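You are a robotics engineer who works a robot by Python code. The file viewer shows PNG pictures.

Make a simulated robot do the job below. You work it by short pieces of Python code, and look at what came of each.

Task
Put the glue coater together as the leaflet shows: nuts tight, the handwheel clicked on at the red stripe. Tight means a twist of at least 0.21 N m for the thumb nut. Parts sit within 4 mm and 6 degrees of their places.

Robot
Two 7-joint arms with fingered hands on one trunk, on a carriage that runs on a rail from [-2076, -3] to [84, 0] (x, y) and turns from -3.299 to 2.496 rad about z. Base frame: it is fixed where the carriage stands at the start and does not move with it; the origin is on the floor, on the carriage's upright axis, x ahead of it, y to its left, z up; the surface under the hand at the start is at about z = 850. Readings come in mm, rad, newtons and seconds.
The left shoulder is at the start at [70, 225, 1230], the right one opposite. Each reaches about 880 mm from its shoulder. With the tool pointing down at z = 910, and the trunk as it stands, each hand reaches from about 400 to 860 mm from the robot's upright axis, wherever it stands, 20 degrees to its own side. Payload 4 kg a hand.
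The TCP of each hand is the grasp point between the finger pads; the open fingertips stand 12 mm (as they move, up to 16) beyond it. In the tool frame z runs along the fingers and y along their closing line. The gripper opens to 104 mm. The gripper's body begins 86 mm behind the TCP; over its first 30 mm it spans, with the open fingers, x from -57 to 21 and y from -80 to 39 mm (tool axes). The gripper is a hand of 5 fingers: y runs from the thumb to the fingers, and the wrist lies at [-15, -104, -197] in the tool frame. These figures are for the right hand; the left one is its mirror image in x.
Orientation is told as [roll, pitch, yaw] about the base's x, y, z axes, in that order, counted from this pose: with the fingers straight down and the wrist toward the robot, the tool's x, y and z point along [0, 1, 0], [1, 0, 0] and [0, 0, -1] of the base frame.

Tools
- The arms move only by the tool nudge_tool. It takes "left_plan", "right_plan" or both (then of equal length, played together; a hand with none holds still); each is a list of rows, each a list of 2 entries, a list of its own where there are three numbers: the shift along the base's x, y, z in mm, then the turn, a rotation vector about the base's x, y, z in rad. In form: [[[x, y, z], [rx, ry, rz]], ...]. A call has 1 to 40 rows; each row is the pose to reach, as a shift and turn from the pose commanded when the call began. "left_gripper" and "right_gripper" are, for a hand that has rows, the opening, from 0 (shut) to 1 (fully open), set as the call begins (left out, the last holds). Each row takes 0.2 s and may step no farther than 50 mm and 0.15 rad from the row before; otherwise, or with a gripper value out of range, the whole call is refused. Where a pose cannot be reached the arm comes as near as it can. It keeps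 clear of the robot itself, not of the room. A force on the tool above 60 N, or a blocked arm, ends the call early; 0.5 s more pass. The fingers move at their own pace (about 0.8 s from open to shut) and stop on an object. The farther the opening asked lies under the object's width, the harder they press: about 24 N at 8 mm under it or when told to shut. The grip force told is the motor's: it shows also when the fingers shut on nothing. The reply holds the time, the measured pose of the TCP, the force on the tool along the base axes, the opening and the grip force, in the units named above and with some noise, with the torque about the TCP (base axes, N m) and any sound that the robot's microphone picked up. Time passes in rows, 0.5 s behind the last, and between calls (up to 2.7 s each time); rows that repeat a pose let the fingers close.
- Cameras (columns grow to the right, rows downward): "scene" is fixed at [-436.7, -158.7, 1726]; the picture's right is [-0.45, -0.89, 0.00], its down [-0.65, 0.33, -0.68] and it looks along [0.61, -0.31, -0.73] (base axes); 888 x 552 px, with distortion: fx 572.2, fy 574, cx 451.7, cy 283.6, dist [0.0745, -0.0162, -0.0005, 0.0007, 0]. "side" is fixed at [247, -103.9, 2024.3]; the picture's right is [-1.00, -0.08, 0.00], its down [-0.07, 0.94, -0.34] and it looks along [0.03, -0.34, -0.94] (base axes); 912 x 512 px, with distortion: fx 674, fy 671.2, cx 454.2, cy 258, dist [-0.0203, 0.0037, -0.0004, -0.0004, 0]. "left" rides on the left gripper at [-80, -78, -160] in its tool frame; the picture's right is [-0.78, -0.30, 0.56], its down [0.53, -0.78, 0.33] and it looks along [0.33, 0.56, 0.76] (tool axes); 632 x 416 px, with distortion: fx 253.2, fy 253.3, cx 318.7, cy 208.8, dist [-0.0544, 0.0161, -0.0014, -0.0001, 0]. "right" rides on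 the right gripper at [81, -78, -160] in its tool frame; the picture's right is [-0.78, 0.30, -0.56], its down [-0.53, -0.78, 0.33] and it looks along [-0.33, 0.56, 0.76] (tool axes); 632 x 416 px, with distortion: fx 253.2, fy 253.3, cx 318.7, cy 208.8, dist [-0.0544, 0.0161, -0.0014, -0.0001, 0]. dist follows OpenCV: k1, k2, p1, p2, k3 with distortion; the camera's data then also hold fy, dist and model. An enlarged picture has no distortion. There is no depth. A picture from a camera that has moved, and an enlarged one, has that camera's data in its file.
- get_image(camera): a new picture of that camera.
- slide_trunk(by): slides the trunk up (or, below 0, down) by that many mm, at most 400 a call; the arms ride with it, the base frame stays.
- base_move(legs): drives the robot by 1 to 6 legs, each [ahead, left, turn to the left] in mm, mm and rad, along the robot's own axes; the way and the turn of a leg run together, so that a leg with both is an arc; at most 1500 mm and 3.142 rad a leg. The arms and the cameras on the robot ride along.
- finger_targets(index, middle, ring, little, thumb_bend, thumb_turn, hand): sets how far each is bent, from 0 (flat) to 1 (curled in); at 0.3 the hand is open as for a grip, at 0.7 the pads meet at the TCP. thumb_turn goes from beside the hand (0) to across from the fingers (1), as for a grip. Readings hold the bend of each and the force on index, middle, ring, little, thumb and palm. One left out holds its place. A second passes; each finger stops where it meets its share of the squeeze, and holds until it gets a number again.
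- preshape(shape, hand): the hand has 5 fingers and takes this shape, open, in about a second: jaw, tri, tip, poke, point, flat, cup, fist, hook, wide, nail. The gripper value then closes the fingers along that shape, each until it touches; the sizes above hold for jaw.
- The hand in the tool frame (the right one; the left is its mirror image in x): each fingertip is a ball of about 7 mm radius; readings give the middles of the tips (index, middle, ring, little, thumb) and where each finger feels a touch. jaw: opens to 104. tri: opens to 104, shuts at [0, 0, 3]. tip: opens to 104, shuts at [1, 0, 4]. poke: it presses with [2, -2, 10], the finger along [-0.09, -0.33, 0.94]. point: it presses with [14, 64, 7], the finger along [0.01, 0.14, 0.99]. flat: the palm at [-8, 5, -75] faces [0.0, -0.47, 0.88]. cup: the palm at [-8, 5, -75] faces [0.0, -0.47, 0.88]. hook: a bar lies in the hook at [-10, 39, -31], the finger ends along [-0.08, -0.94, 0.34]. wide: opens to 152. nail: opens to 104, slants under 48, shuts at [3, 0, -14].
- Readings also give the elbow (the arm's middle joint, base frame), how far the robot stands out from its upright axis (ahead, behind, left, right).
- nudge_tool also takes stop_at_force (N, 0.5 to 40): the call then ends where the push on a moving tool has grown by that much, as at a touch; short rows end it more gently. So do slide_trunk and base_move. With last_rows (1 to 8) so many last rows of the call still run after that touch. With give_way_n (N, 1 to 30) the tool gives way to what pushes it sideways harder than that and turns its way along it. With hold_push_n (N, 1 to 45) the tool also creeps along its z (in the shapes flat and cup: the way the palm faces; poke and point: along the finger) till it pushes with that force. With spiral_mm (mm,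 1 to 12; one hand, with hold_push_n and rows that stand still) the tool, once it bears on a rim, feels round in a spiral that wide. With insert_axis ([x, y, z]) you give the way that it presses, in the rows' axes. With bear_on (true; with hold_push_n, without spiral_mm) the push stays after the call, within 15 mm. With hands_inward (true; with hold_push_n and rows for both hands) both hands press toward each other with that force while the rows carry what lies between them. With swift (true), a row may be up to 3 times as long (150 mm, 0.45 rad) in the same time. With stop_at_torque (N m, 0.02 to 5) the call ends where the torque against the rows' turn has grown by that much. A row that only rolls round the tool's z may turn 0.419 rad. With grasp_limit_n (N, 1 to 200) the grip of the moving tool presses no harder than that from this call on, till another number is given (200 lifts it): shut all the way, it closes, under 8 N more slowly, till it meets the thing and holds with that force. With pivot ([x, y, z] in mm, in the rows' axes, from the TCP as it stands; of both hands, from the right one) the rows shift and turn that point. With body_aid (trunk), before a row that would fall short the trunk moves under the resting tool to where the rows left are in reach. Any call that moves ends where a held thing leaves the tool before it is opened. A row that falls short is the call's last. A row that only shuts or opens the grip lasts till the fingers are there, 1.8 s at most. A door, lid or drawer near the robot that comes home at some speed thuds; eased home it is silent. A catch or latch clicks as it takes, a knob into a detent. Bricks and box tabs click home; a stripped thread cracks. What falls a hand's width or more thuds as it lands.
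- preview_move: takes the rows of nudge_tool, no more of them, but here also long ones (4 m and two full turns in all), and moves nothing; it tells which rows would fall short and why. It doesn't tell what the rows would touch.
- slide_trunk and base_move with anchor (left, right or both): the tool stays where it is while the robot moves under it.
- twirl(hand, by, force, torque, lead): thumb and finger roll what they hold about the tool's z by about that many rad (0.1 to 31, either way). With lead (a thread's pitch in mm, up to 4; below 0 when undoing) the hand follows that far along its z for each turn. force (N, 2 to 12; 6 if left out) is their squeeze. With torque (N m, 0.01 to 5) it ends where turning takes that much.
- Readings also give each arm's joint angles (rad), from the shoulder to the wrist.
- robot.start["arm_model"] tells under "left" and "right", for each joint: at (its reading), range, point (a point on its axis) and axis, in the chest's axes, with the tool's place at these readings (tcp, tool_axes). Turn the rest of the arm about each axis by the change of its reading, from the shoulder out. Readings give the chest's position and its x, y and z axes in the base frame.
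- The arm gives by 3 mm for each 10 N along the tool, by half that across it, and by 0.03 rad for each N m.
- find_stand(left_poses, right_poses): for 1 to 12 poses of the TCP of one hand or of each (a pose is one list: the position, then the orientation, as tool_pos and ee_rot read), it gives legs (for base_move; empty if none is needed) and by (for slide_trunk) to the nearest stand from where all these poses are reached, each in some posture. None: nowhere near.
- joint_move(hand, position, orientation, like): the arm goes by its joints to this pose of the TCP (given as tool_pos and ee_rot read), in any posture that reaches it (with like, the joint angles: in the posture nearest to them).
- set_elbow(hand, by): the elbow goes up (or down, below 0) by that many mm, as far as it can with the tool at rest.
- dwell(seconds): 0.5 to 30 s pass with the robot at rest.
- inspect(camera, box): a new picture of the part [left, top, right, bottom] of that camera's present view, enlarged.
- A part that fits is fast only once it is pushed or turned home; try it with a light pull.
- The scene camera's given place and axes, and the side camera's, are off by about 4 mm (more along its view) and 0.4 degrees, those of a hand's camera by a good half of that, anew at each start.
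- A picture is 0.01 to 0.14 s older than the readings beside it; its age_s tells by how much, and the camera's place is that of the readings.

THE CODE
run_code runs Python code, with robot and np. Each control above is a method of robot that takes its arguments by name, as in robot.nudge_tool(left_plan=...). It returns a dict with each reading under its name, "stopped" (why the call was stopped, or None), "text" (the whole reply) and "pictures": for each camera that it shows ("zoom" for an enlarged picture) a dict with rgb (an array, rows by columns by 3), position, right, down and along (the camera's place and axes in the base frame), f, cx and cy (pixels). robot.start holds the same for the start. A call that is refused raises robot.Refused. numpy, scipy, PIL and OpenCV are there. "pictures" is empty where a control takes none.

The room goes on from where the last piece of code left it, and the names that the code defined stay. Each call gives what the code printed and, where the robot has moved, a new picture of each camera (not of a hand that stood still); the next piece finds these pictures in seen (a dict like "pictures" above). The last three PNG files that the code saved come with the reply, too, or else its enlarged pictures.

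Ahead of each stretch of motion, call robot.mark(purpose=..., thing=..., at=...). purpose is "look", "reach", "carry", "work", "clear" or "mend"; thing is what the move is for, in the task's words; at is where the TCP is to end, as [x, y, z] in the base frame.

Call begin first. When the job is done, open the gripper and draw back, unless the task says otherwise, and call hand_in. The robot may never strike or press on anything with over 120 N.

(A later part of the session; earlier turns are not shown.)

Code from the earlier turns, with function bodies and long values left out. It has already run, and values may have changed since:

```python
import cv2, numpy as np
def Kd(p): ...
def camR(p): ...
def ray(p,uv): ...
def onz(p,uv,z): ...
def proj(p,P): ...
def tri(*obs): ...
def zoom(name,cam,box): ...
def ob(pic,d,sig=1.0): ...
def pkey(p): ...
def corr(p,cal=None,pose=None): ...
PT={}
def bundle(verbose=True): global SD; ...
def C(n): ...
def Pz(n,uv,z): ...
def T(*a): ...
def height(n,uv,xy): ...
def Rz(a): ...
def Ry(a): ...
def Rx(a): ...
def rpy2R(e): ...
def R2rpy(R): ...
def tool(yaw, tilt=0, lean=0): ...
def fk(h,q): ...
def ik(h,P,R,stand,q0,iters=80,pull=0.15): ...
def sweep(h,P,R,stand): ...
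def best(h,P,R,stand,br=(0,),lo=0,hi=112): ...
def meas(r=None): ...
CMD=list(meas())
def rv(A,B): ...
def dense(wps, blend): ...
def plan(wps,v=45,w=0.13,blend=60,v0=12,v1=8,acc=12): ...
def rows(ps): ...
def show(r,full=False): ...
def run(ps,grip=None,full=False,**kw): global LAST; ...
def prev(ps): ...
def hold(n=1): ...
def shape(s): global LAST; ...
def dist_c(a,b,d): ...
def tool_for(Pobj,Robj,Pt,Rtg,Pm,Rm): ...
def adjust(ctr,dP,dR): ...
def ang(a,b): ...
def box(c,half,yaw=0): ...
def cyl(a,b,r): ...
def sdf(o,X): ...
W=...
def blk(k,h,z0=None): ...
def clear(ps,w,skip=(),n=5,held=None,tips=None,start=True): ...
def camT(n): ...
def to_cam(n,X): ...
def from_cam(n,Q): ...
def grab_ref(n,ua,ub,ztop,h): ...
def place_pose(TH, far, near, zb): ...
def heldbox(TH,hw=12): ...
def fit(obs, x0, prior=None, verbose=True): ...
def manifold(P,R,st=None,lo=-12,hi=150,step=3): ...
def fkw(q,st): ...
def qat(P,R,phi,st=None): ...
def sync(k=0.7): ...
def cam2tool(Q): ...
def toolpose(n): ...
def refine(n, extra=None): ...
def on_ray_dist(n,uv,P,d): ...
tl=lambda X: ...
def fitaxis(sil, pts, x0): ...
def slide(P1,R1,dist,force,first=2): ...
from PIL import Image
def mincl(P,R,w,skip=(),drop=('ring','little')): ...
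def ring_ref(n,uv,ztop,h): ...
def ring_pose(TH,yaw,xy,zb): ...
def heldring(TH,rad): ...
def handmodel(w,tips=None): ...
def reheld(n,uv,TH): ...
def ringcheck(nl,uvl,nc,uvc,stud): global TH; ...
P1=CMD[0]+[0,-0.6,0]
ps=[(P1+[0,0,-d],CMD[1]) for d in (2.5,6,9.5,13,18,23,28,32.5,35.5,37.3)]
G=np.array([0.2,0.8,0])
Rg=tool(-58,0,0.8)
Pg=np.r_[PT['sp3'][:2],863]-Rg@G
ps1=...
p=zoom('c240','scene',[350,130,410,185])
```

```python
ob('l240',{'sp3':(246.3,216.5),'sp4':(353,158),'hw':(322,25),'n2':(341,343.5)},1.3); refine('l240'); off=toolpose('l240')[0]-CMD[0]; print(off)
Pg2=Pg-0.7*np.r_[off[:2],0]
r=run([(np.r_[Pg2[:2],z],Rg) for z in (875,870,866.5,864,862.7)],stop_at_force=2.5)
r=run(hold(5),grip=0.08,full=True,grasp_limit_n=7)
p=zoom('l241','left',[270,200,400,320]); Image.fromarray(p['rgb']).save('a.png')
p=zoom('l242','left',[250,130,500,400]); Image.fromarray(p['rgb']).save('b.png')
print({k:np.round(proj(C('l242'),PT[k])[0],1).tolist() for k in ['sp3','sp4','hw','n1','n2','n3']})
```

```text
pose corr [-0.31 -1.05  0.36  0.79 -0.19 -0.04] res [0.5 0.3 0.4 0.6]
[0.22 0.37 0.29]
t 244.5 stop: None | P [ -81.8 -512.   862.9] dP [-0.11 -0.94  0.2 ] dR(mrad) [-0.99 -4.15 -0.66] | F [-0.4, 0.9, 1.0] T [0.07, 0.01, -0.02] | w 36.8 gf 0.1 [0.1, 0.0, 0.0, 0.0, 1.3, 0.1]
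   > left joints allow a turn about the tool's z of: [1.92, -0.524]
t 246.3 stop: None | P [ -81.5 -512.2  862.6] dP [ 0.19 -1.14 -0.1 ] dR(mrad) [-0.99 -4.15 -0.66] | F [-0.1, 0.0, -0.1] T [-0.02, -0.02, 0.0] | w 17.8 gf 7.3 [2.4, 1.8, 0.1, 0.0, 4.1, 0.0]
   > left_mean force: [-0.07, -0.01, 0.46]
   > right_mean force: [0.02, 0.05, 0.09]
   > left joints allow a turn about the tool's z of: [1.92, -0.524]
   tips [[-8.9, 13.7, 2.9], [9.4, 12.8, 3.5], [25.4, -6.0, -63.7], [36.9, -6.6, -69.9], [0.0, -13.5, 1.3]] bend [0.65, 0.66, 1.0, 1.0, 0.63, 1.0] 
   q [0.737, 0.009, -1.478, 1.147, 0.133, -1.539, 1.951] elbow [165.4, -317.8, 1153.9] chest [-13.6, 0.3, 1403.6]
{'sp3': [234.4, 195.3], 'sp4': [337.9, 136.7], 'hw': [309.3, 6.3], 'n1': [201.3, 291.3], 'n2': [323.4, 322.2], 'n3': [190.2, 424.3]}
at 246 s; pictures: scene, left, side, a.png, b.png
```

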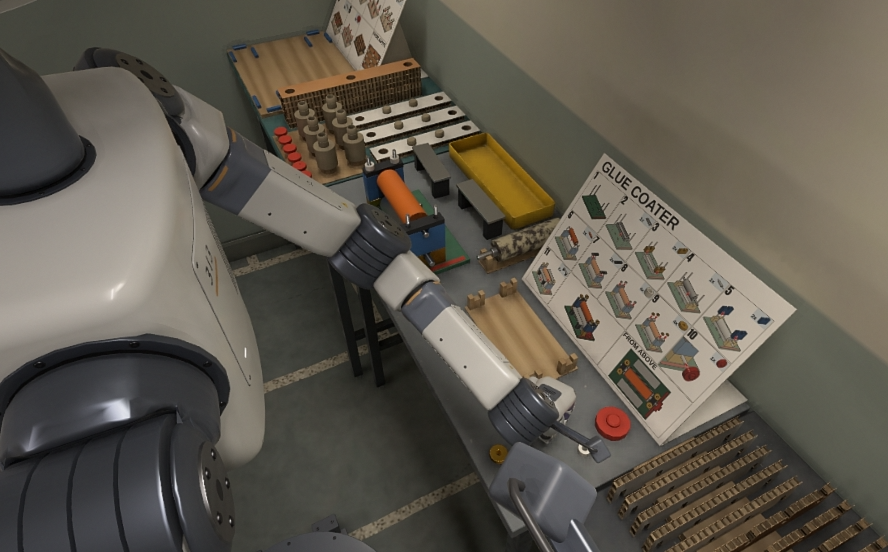

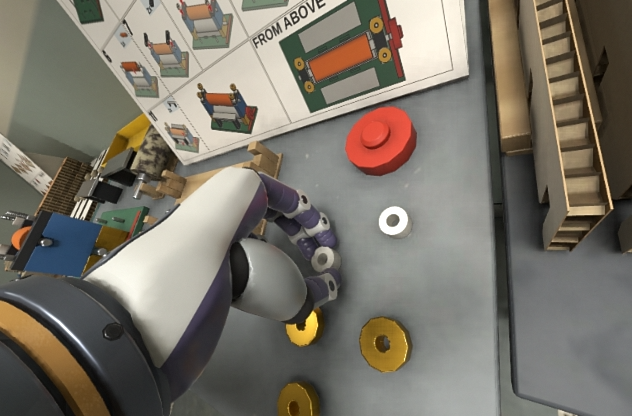

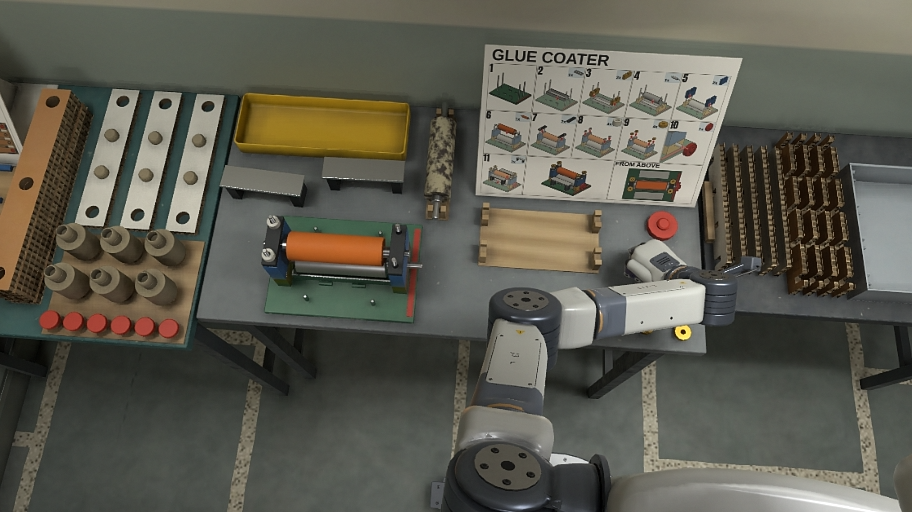

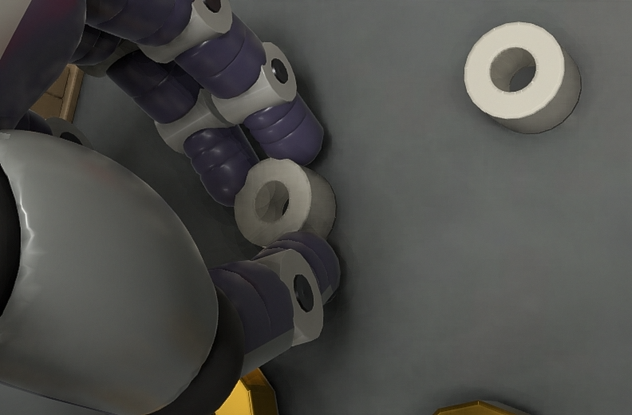

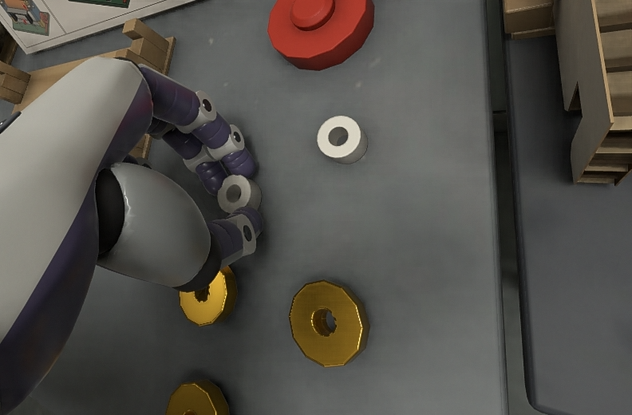

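```python
ob('l242',{'sp4':(338.5,136.5),'n2':(324,322)},1.3); ob('l241',{'sp4':(513.5,70)},2); refine('l242')
QH,TH=ring_ref('l241',(272,201),862.06,11.8)
W.pop('sp3',None)
Pp,Rp=ring_pose(TH,-62,PT['Dt'],1010.2); print(Pp,R2rpy(Rp))
ps=plan([(CMD[0]+[0,0,60],None,40),([200,-514,1040],Rp,80),(Pp+[0,0,28],Rp,14),(Pp+[0,0,8],Rp)],v=45,v0=8,v1=5,acc=10)
prev(ps+[(Pp+[0,0,-15],Rp),(Pp+[0,0,-30],Rp)]); clear(ps,18,held=heldring(TH,11),n=6,skip=('bench',))
clear([(Pp,Rp),(Pp+[0,0,-29],Rp)],36,start=False)
robot.mark(purpose='carry',thing='white spacer',at=[float(Pp[0]),float(Pp[1]),994])
r=run(ps,full=True)
p=zoom('l243','left',[270,200,400,320]); Image.fromarray(p['rgb']).save('a.png')
p=zoom('l244','left',[280,170,500,416]); Image.fromarray(p['rgb']).save('b.png')
p=zoom('c243','scene',[400,180,460,235]); Image.fromarray(p['rgb']).save('c.png')
for n in ['l243','l244','c243']: print({k:np.round(proj(C(n),PT[k])[0],1).tolist() for k in ['Ct','Dt','pinA','pinC','pinD','cC','cD']})
```

```text
pose corr [-0.19  0.07  0.03 -0.04 -0.12  0.02] res [0.1 0.  0.1]
hole [ -80.15 -512.29  862.06] in tool [0.06 1.09 0.76] [ 0.05  0.86 12.56] hand off CMD [ 0.9  -0.32  0.1 ]
[ 363.84 -513.65 1022.74] [ 0.   -0.02 -1.08]
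18 rows: every row is in reach
clearance: studD 8.9 HELD r16 | n1 12.3 thumb3 r1 | n2 24.9 thumb2 r1 | post12-531 32.9 curled r1 | sp4 35.3 index2 r1 | studC 36.9 thumb3 r16
clearance: p2 2.0 thumb3 r1 | b2 13.9 thumb3 r1 | studD 14.2 middle2 r1 | orangeS 16.7 thumb3 r1 | studC 20.7 thumb2 r1
t 249.9 stop: None | P [ 365.6 -513.5 1031.1] dP [1.76 0.15 0.36] dR(mrad) [-1.55  0.33  1.09] | F [-0.4, -0.4, -0.2] T [-0.02, 0.0, -0.02] | w 18.0 gf 6.7 [2.4, 1.7, 0.0, 0.0, 3.9, 0.1]
   > left joints allow a turn about the tool's z of: [0.698, -1.92]
   tips [[-8.9, 13.7, 2.9], [9.4, 12.8, 3.5], [25.1, -5.3, -66.3], [37.2, -5.3, -70.9], [0.0, -13.5, 1.3]] bend [0.65, 0.66, 1.0, 1.0, 0.63, 1.0] 
   q [0.742, 1.36, -1.229, 2.018, 0.487, -1.117, 1.567] elbow [523.2, -186.6, 1343.2] chest [-13.7, -0.0, 1404.0]
{'Ct': [296.7, 496.4], 'Dt': [320.9, 216.8], 'pinA': [119.4, 499.7], 'pinC': [374.4, 568.7], 'pinD': [396.9, 187.0], 'cC': [620.3, 727.6], 'cD': [603.2, 123.1]}
{'Ct': [212.6, 284.9], 'Dt': [224.1, 152.4], 'pinA': [128.6, 286.4], 'pinC': [249.5, 319.1], 'pinD': [260.1, 138.3], 'cC': [366.0, 394.4], 'cD': [357.9, 108.0]}
{'Ct': [216.2, 345.1], 'Dt': [498.8, 254.7], 'pinA': [-188.8, 404.6], 'pinC': [12.2, 738.7], 'pinD': [572.9, 549.9], 'cC': [30.0, 1078.2], 'cD': [841.7, 787.8]}
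at 250 s; pictures: scene, left, side, a.png, b.png, c.png
```

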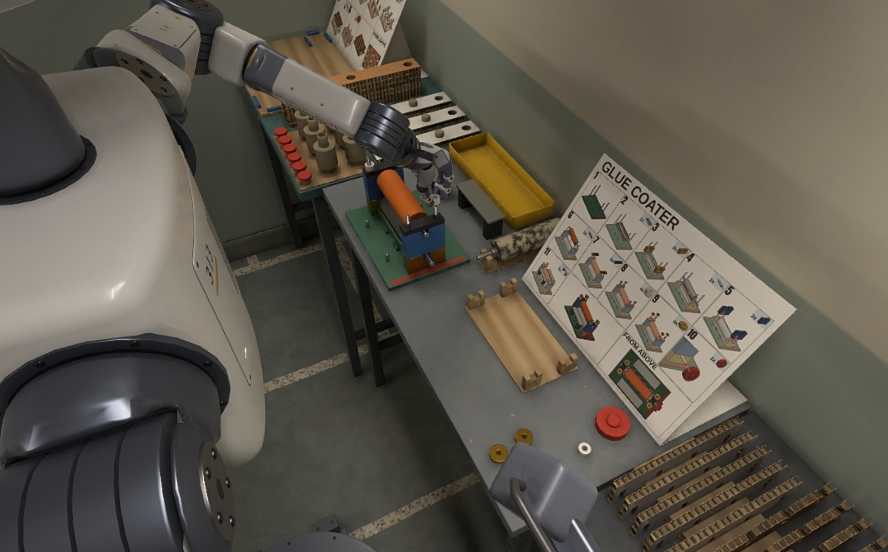

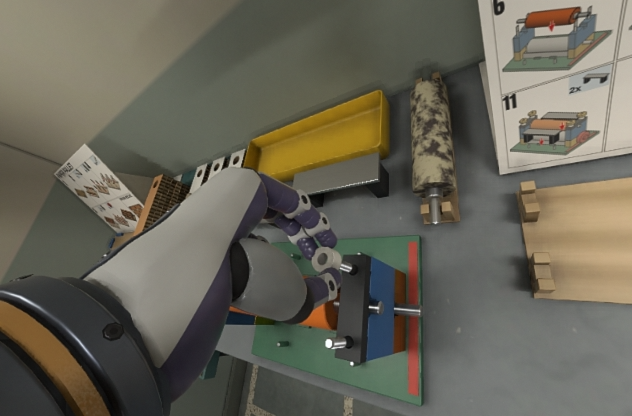

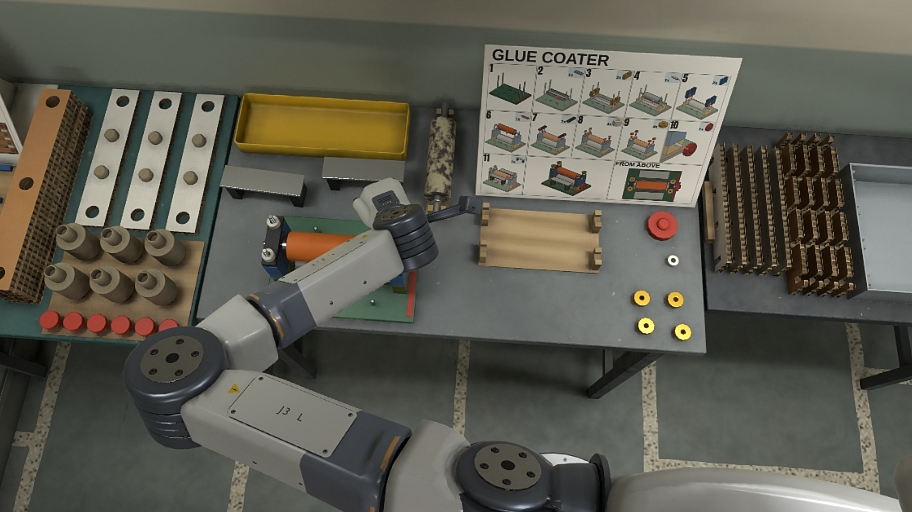

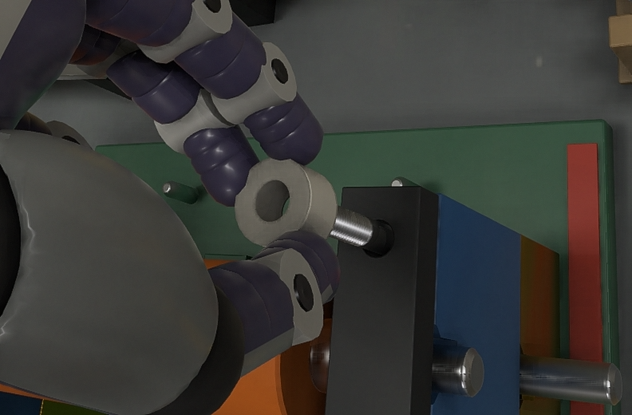

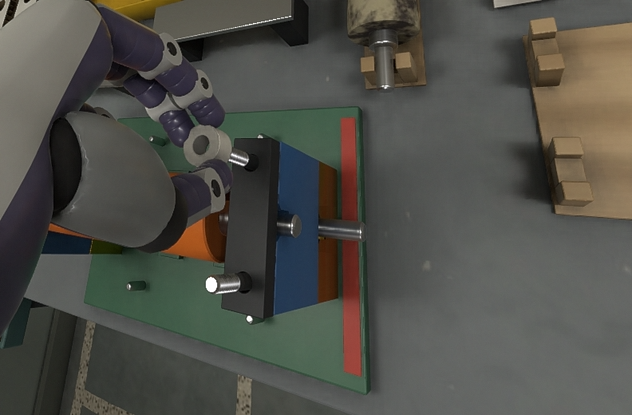

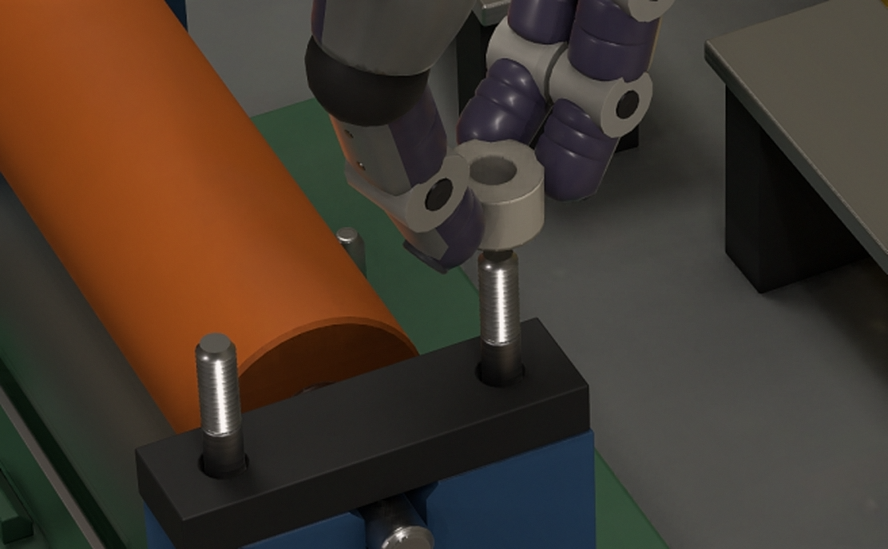

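```python
ob('l244',{'Ct':(211.5,284.5),'pinA':(128.3,286),'pinC':(249,319.3)},1.3); ob('l243',{'pinD':(396.5,184),'pinB':(166.5,186.5)},2); refine('l244')
ringcheck('l243',(272,201),'c243',(492.5,171),'Dt')
```

```text
pose corr [ 0.24  0.32  0.16 -0.51  0.03 -0.09] res [0.5 0.1 0.6 0.9 0.7]
in tool now [0.06 1.09 0.76]
hand cam: top [ 0.26  0.72 20.3 ] bottom [0.25 0.69 8.5 ] hand off CMD [0.26 0.72 0.44]
two cams: top [-0.31  0.88 21.11] [0.0, 0.0]  scene on that height [ 0.63  0.47 20.3 ]
at 250 s; pictures: none, as the robot has not moved
```

```python
P1=CMD[0]+[-0.1,-0.5,0]
ps=[(P1+[0,0,-d],CMD[1]) for d in (2.5,6,9.5,13,18,23,28,32.5,35.5,37.0)]; prev(ps)
r=run(ps,full=True,stop_at_force=3.5)
p=zoom('c245','scene',[400,180,460,235]); Image.fromarray(p['rgb']).save('c.png')
```

```text
10 rows: every row is in reach
t 252.2 stop: None | P [ 364.5 -515.5  992.4] dP [ 0.76 -1.35 -1.34] dR(mrad) [-2.85 -1.49  0.11] | F [0.9, 0.0, 1.1] T [0.0, -0.01, -0.01] | w 15.5 gf 5.2 [2.4, 2.1, 0.0, 0.1, 3.7, 0.0]
   > left joints allow a turn about the tool's z of: [0.698, -1.92]
   tips [[-7.9, 14.0, 2.7], [9.4, 12.8, 3.5], [25.2, -5.2, -64.7], [38.0, -5.9, -69.9], [-1.5, -15.0, 2.7]] bend [0.65, 0.67, 1.0, 1.0, 0.65, 1.0] 
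   q [0.686, 1.3, -1.251, 1.939, 0.407, -1.07, 1.613] elbow [516.4, -192.7, 1321.9] chest [-13.6, 0.4, 1404.0]
at 252 s; pictures: scene, left, side, c.png
```

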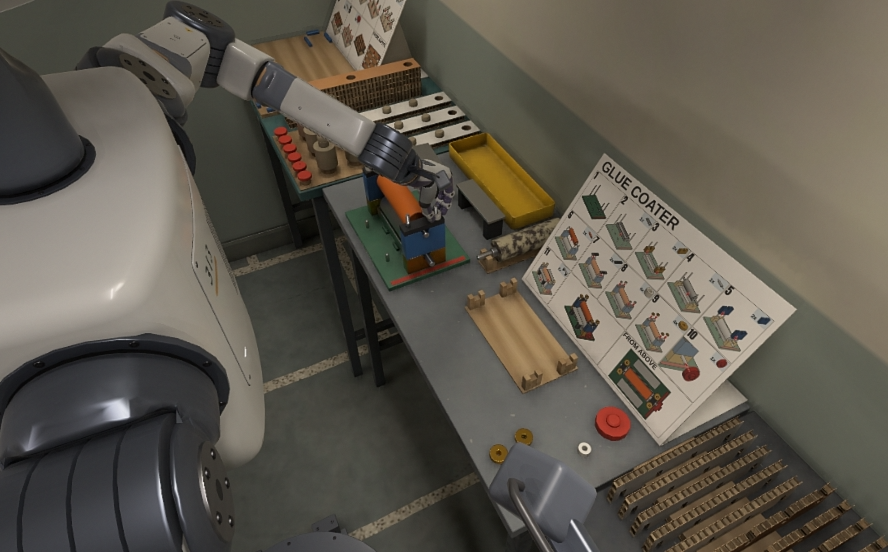

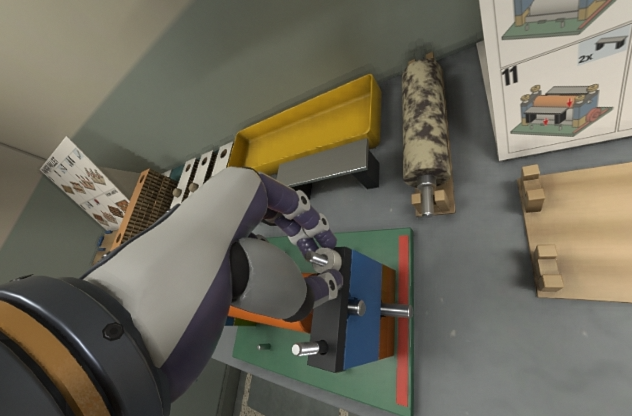

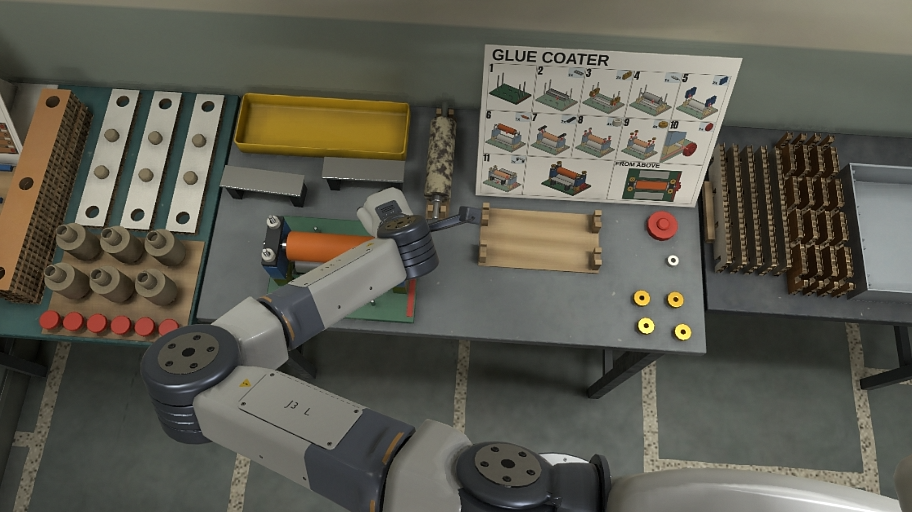

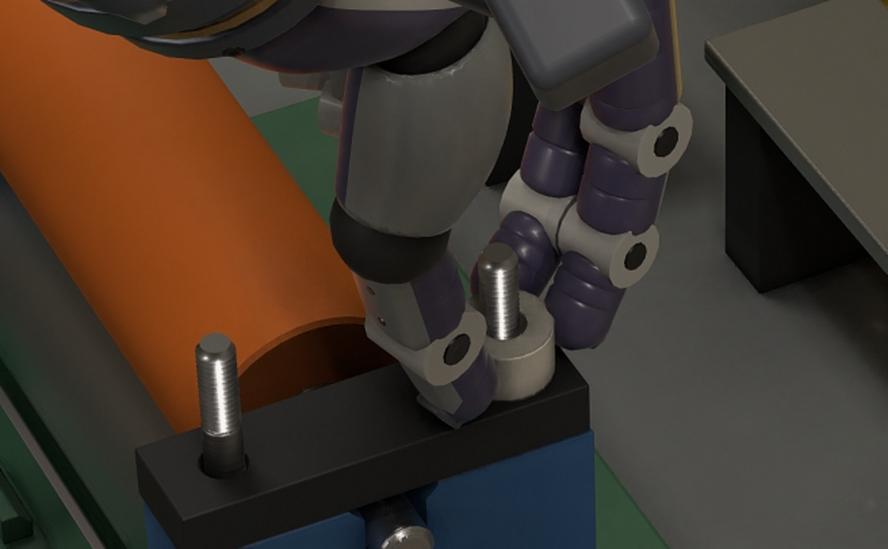

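```python
W['sp3']=cyl(np.r_[PT['Dt'][:2],981.1],np.r_[PT['Dt'][:2],993],11)
Rg=tool(-118,0,0.8); Pg=np.r_[PT['sp4'][:2],863.2]-Rg@G
ps1=hold(2)+plan([(CMD[0]+[0,0,42],None,20),([260,-518,1032],None,60),(Pg+[10,0,100],Rg,55),(Pg+[0,0,45],Rg,20),(Pg+[0,0,17],Rg)],v=45,v0=10,v1=8)
prev(ps1+[(Pg,Rg)]); clear(ps1+[(Pg,Rg)],36,n=8,start=False)
robot.mark(purpose='reach',thing='white spacer',at=[float(v) for v in Pg])
r=run(ps1,grip=0.34,full=True)
p=zoom('l246','left',[250,130,560,380]); Image.fromarray(p['rgb']).save('a.png')
p=zoom('c246','scene',[400,180,460,235]); Image.fromarray(p['rgb']).save('c.png')
print({k:np.round(proj(C('l246'),PT[k])[0],1).tolist() for k in ['sp4','hw','n1','n2','n4']})
```

```text
20 rows: every row is in reach
clearance: bench 1.4 middle2 r19 | p2 2.0 thumb3 r1 | sp4 7.3 middle2 r19 | sp3 7.4 middle2 r1 | hw 9.2 middle2 r19 | studD 13.6 middle2 r3 | b2 13.9 thumb3 r1 | orangeS 16.8 thumb3 r1
t 257.2 stop: None | P [-131.6 -540.5  878.3] dP [ 0.7   0.4  -1.89] dR(mrad) [-3.21 -1.68 -4.47] | F [-0.4, 0.9, -0.5] T [-0.02, 0.0, 0.0] | w 36.5 gf 0.1 [0.0, 0.0, 0.1, 0.0, 0.0, 0.0]
   > left joints allow a turn about the tool's z of: [0.524, -1.047]
   tips [[-8.3, 25.5, 4.2], [9.0, 25.1, 3.9], [24.7, -6.3, -55.2], [36.8, -8.0, -62.3], [-0.4, -25.3, 3.4]] bend [0.57, 0.57, 0.95, 0.97, 0.56, 1.0] 
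   q [0.833, 0.166, -1.518, 1.244, 0.293, -0.866, 1.054] elbow [217.1, -343.4, 1180.2] chest [-14.0, 0.2, 1403.9]
{'sp4': [193.2, 216.5], 'hw': [95.1, 173.7], 'n1': [237.4, 462.7], 'n2': [323.3, 326.6], 'n4': [531.7, 455.6]}
at 257 s; pictures: scene, left, side, a.png, c.png
```

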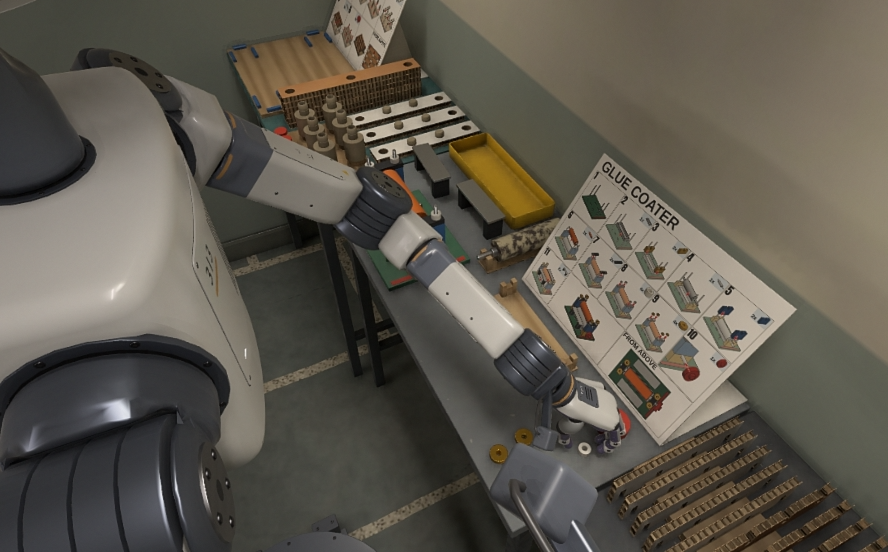

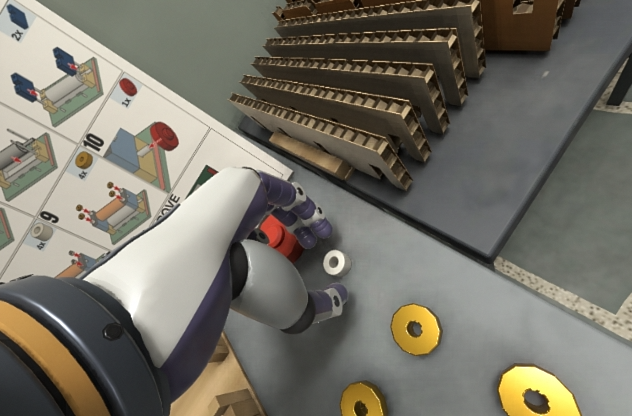

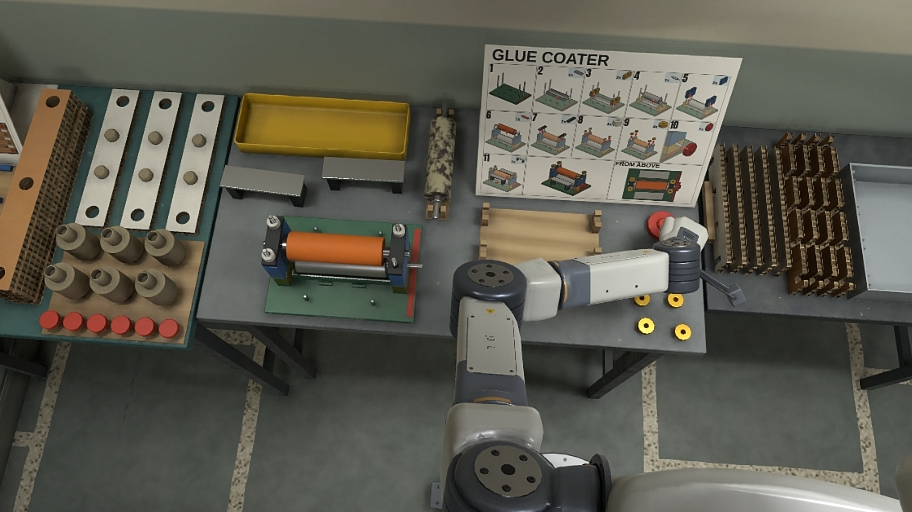

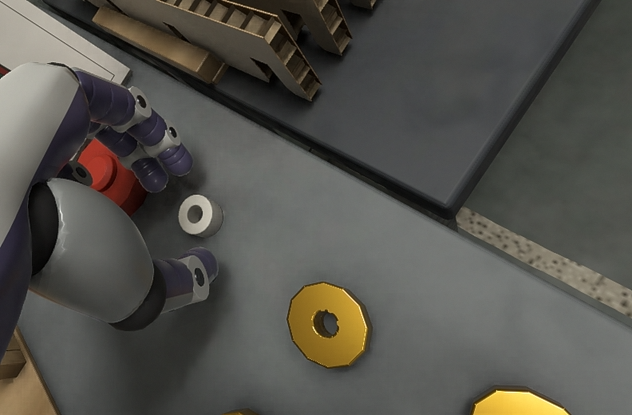

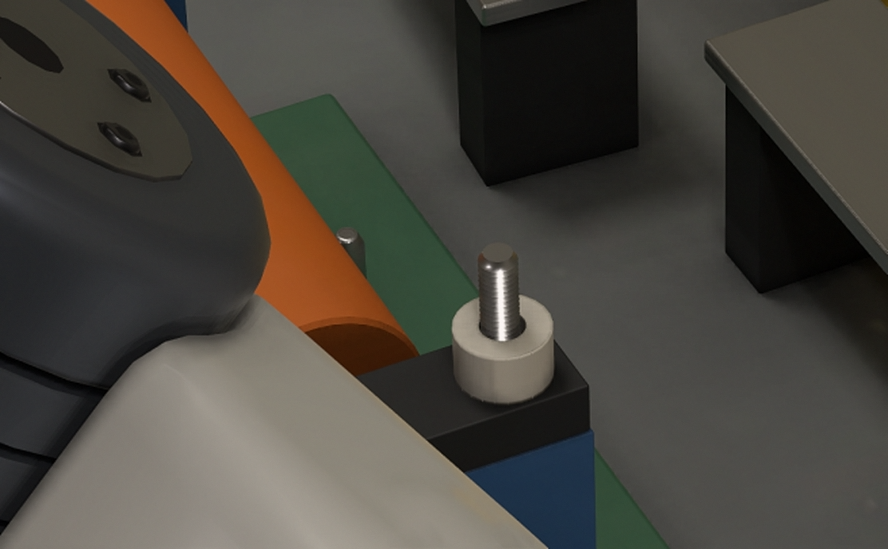

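```python
ob('l246',{'sp4':(195,214.5),'n2':(325.5,323.5)},1.3); refine('l246'); off=toolpose('l246')[0]-CMD[0]; print(off)
Pg2=Pg-0.7*np.r_[off[:2],0]
r=run([(np.r_[Pg2[:2],z],Rg) for z in (875,870,867,864.7,863.3)],stop_at_force=2.5)
r=run(hold(5),grip=0.08,full=True,grasp_limit_n=7)
p=zoom('l247','left',[270,200,400,320]); Image.fromarray(p['rgb']).save('a.png')
p=zoom('l248','left',[250,190,600,416]); Image.fromarray(p['rgb']).save('b.png')
print({k:np.round(proj(C('l248'),PT[k])[0],1).tolist() for k in ['sp4','hw','n1','n2','n4']})
```

```text
pose corr [-0.64  0.73 -0.14 -0.45 -0.35  0.26] res [0.4 0.7]
[ 0.39  0.43 -1.19]
t 258.5 stop: None | P [-131.2 -542.3  862.1] dP [ 1.37 -1.09 -1.2 ] dR(mrad) [-3.21 -1.68 -4.47] | F [0.0, -0.6, 0.5] T [0.0, 0.0, 0.0] | w 36.5 gf 0.0 [0.0, 0.1, 0.0, 0.0, 0.2, 0.0]
   > left joints allow a turn about the tool's z of: [0.524, -1.047]
t 260.1 stop: None | P [-131.5 -542.1  861.8] dP [ 1.07 -0.89 -1.5 ] dR(mrad) [-3.21 -1.68 -4.47] | F [0.1, 1.0, 1.1] T [0.0, 0.03, 0.01] | w 14.3 gf 7.1 [2.7, 2.2, 0.0, 0.0, 5.1, 0.0]
   > left_mean force: [-0.17, 0.11, 0.51]
   > right_mean force: [-0.16, 0.01, -0.03]
   > left joints allow a turn about the tool's z of: [0.524, -1.047]
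   tips [[-7.5, 14.0, 3.0], [9.4, 12.8, 4.3], [25.1, -7.1, -62.4], [35.6, -7.0, -68.7], [-0.1, -14.3, 2.8]] bend [0.65, 0.66, 1.0, 1.0, 0.64, 1.0] 
   q [0.812, 0.141, -1.52, 1.178, 0.274, -0.822, 1.054] elbow [209.3, -338.0, 1170.9] chest [-13.6, 0.4, 1403.9]
{'sp4': [129.5, 127.9], 'hw': [19.5, 78.8], 'n1': [175.3, 420.8], 'n2': [278.2, 258.6], 'n4': [531.8, 421.7]}
at 260 s; pictures: scene, left, side, a.png, b.png
```

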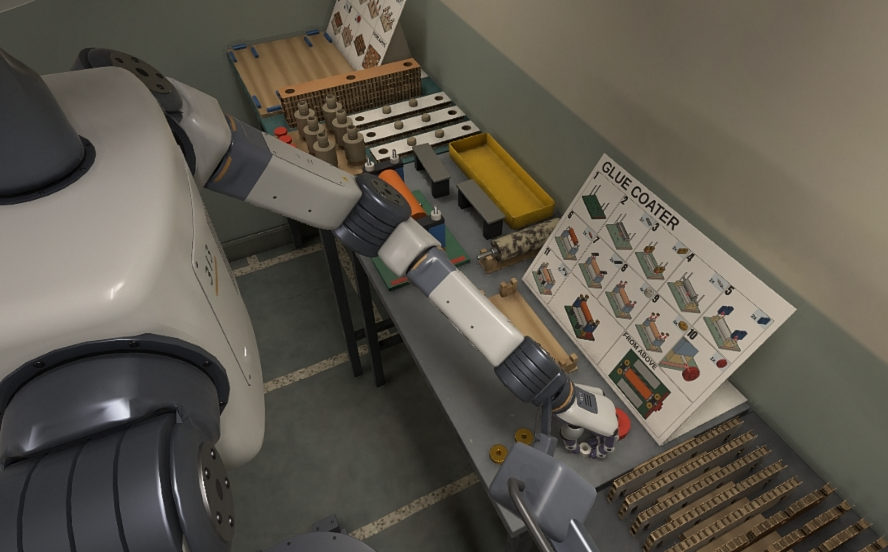

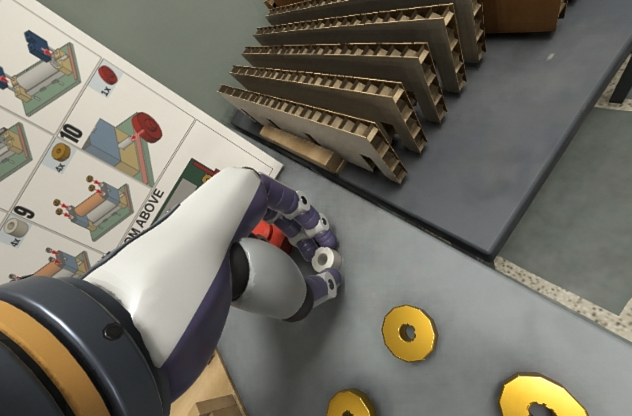

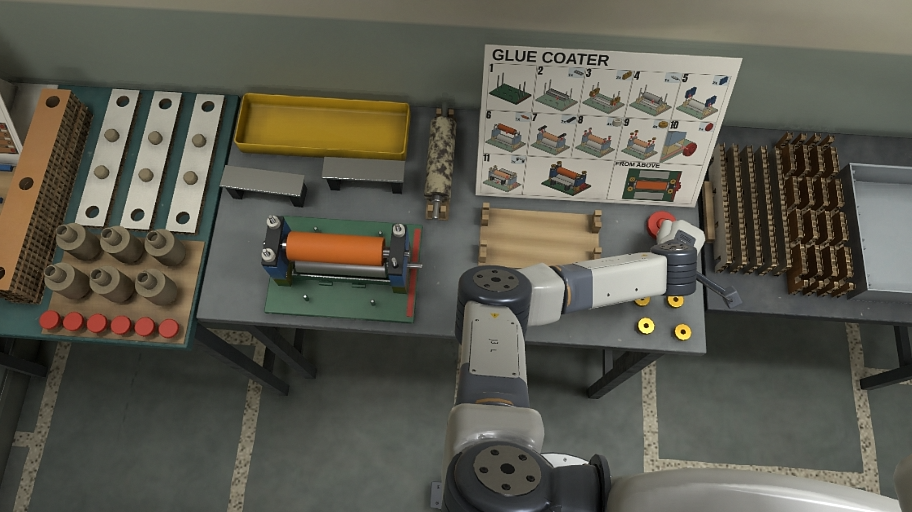

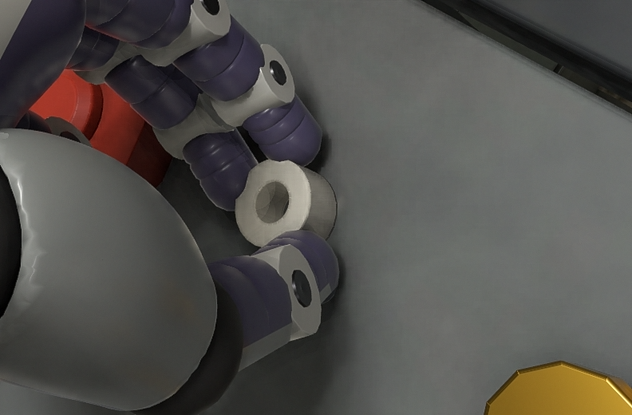

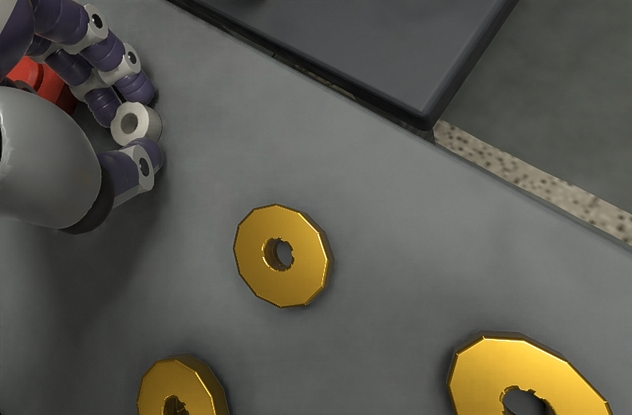

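```python
ob('l248',{'n2':(278.5,254)},1.3); refine('l248')
QH,TH=ring_ref('l247',(272.5,202.5),862.06,11.8)
W.pop('sp4',None)
Pp,Rp=ring_pose(TH,-88,PT['Ct'],1010.2); print(Pp,R2rpy(Rp))
ps=plan([(CMD[0]+[0,0,60],None,40),([200,-475,1040],Rp,80),(Pp+[0,0,28],Rp,14),(Pp+[0,0,8],Rp)],v=45,v0=8,v1=5,acc=10)
prev(ps+[(Pp+[0,0,-15],Rp),(Pp+[0,0,-30],Rp)]); clear(ps,18,held=heldring(TH,11),n=6,skip=('bench',))
clear([(Pp,Rp),(Pp+[0,0,-29],Rp)],33,start=False)
robot.mark(purpose='carry',thing='white spacer',at=[float(Pp[0]),float(Pp[1]),994])
r=run(ps,full=True)
p=zoom('l249','left',[270,200,400,320]); Image.fromarray(p['rgb']).save('a.png')
p=zoom('l250','left',[260,150,480,390]); Image.fromarray(p['rgb']).save('b.png')
p=zoom('c249','scene',[385,185,445,240]); Image.fromarray(p['rgb']).save('c.png')
for n in ['l249','l250','c249']: print({k:np.round(proj(C(n),PT[k])[0],1).tolist() for k in ['Ct','Dt','pinA','pinC','pinD','cC','cD']})
```

```text
pose corr [-0.17  0.86 -0.37 -0.5  -0.02  0.19] res [0.7]
hole [-133.01 -542.51  862.06] in tool [-0.02  0.64  0.61] [-0.06  0.43 12.41] hand off CMD [-0.11 -0.74 -0.64]
[ 364.22 -453.99 1022.6 ] [ 0.   -0.02 -1.54]
19 rows: every row is in reach
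clearance: studC 8.8 HELD r17 | hw 12.2 middle1 r1 | hwcap 25.6 middle1 r1 | n2 33.6 thumb2 r1 | studD 33.6 middle2 r17 | p2 36.9 HELD r17
clearance: p2 1.3 middle2 r1 | orange 8.5 middle2 r1 | studD 8.6 middle1 r1 | sp3 11.1 middle1 r1 | studC 13.2 index2 r1
t 264.0 stop: None | P [ 363.8 -453.2 1031.3] dP [-0.42  0.79  0.7 ] dR(mrad) [-2.33  0.72 -1.09] | F [0.4, 0.5, -0.2] T [-0.02, -0.02, -0.04] | w 11.2 gf 5.0 [1.5, 4.7, 0.1, 0.0, 3.7, 0.0]
   > left joints allow a turn about the tool's z of: [0.349, -2.094]
   tips [[-8.2, 11.1, 4.2], [8.2, 13.1, 4.1], [24.4, -4.3, -65.3], [37.9, -6.1, -70.0], [-0.1, -14.3, 2.8]] bend [0.68, 0.66, 1.0, 1.0, 0.66, 1.0] 
   q [0.677, 1.597, -1.325, 2.133, 0.429, -0.665, 1.307] elbow [541.2, -131.4, 1399.3] chest [-13.6, 0.1, 1404.1]
{'Ct': [316.8, 225.8], 'Dt': [253.2, 29.3], 'pinA': [174.6, 547.2], 'pinC': [434.7, 444.4], 'pinD': [321.9, 122.3], 'cC': [696.5, 457.8], 'cD': [463.4, 0.8]}
{'Ct': [254.3, 195.7], 'Dt': [223.2, 99.4], 'pinA': [184.7, 353.0], 'pinC': [312.1, 302.7], 'pinD': [256.8, 144.9], 'cC': [440.3, 309.3], 'cD': [326.1, 85.5]}
{'Ct': [367.5, 295.1], 'Dt': [649.8, 204.8], 'pinA': [-36.8, 354.6], 'pinC': [163.9, 688.2], 'pinD': [723.7, 499.6], 'cC': [181.7, 1027.1], 'cD': [992.1, 737.1]}
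at 264 s; pictures: scene, left, side, a.png, b.png, c.png
```

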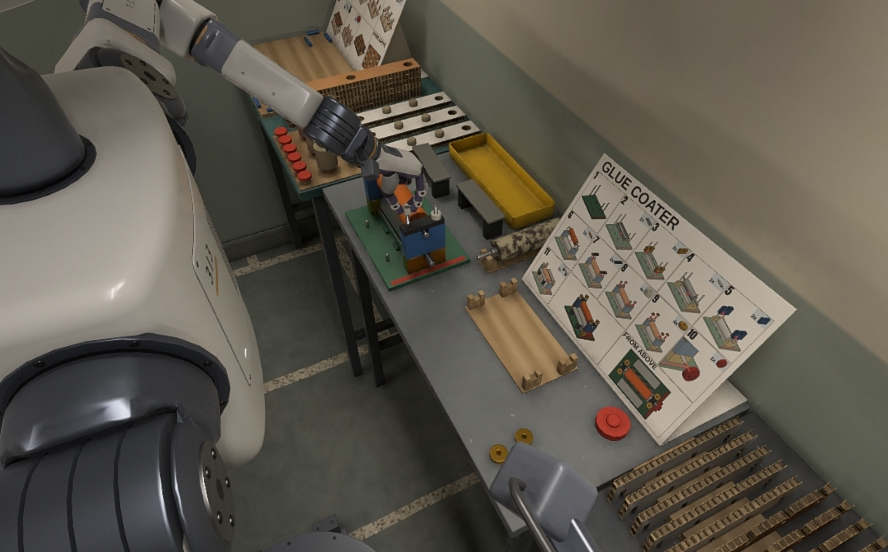

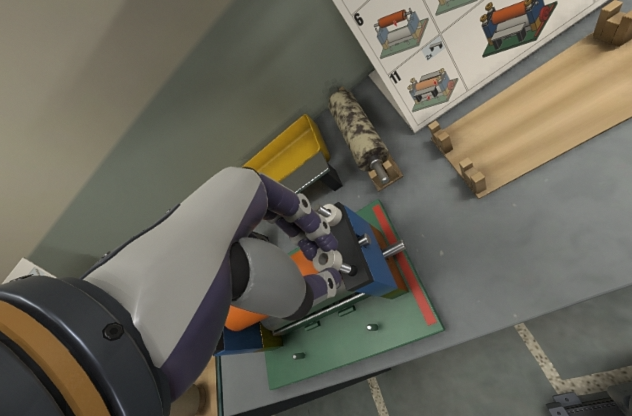

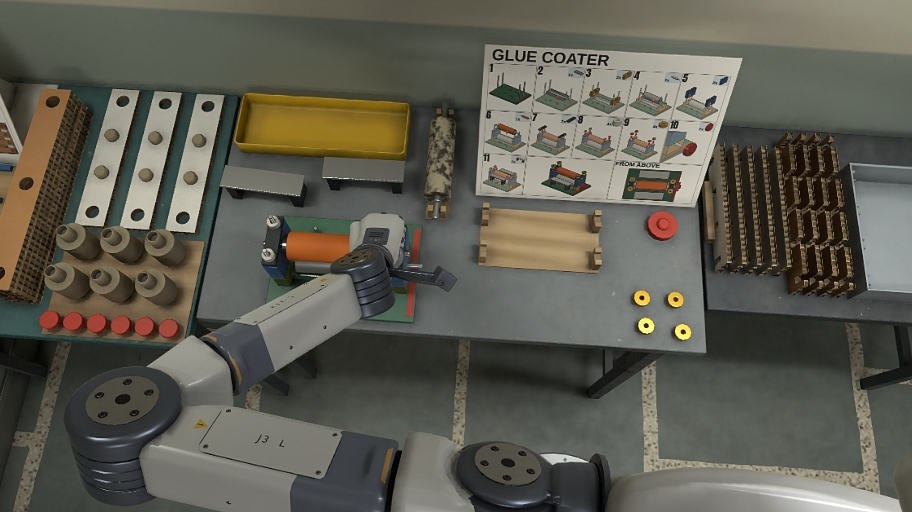

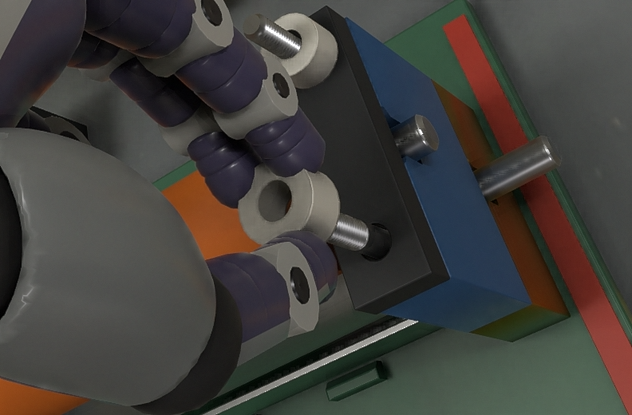

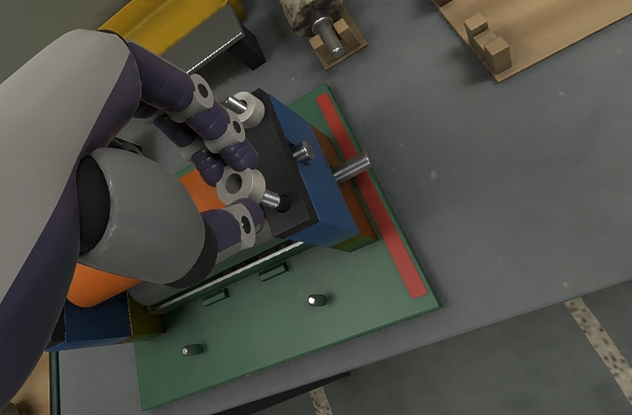

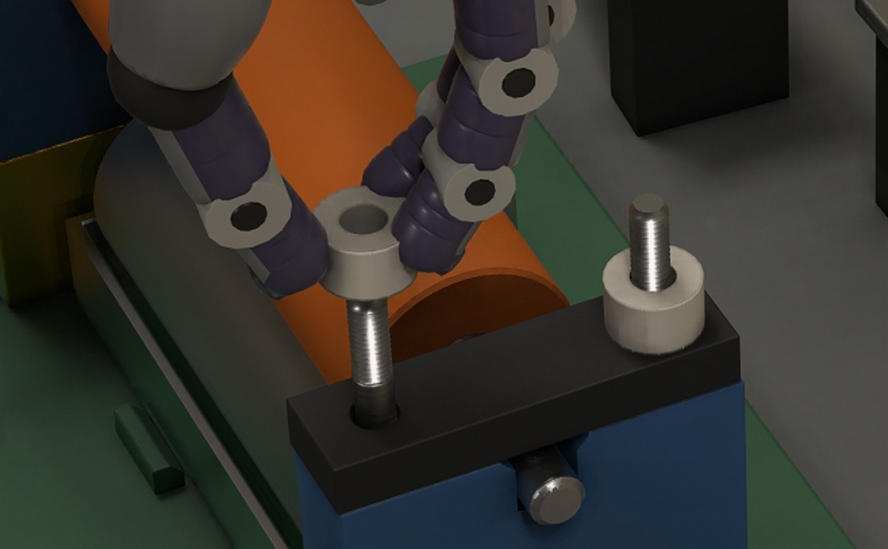

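```python
ob('l250',{'pinA':(185.5,351),'pinC':(313,300),'cC':(440.5,306.5)},1.3); ob('l249',{'Dt':(254.5,26)},2); refine('l250')
ringcheck('l249',(275,201.5),'c249',(363.5,219),'Ct')
```

```text
pose corr [-0.29  0.74 -0.37 -0.94 -0.2   0.36] res [0.3 0.8 0.6 0.1]
in tool now [-0.68  0.54  0.61]
hand cam: top [-1.2  -0.24 20.19] bottom [-1.18 -0.29  8.39] hand off CMD [-0.52 -0.31  0.42]
two cams: top [-0.92 -0.28 19.53] [0.3, 0.3]  scene on that height [-1.84  0.27 20.19]
at 264 s; pictures: none, as the robot has not moved
```

```python
P1=CMD[0]+[1.1,0.3,0]
ps=[(P1+[0,0,-d],CMD[1]) for d in (2.5,6,9.5,13,18,23,28,32.5,35.3,36.7)]; prev(ps)
r=run(ps,full=True,stop_at_force=3.5)
p=zoom('c251','scene',[385,185,445,240]); Image.fromarray(p['rgb']).save('c.png')
p=zoom('s251','side',[630,283,700,345]); Image.fromarray(p['rgb']).save('a.png')
p=zoom('c252','scene',[480,420,545,470]); Image.fromarray(p['rgb']).save('b.png')
```

```text
10 rows: every row is in reach
t 266.2 stop: None | P [ 364.8 -453.1  993.1] dP [-0.52  0.59 -0.8 ] dR(mrad) [-2.33  0.72 -1.09] | F [-0.5, 0.4, 1.0] T [-0.01, -0.01, 0.02] | w 11.8 gf 4.9 [0.6, 4.1, 0.1, 0.1, 3.8, 0.1]
   > left joints allow a turn about the tool's z of: [0.349, -2.269]
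   tips [[-8.4, 10.7, 3.8], [8.2, 13.1, 4.1], [24.6, -5.4, -63.9], [37.9, -6.1, -70.0], [-0.5, -13.0, 3.0]] bend [0.67, 0.66, 1.0, 1.0, 0.65, 1.0] 
   q [0.627, 1.529, -1.358, 2.058, 0.3, -0.635, 1.401] elbow [540.0, -144.7, 1379.1] chest [-13.5, 0.3, 1404.1]
at 266 s; pictures: scene, left, side, c.png, a.png, b.png
```

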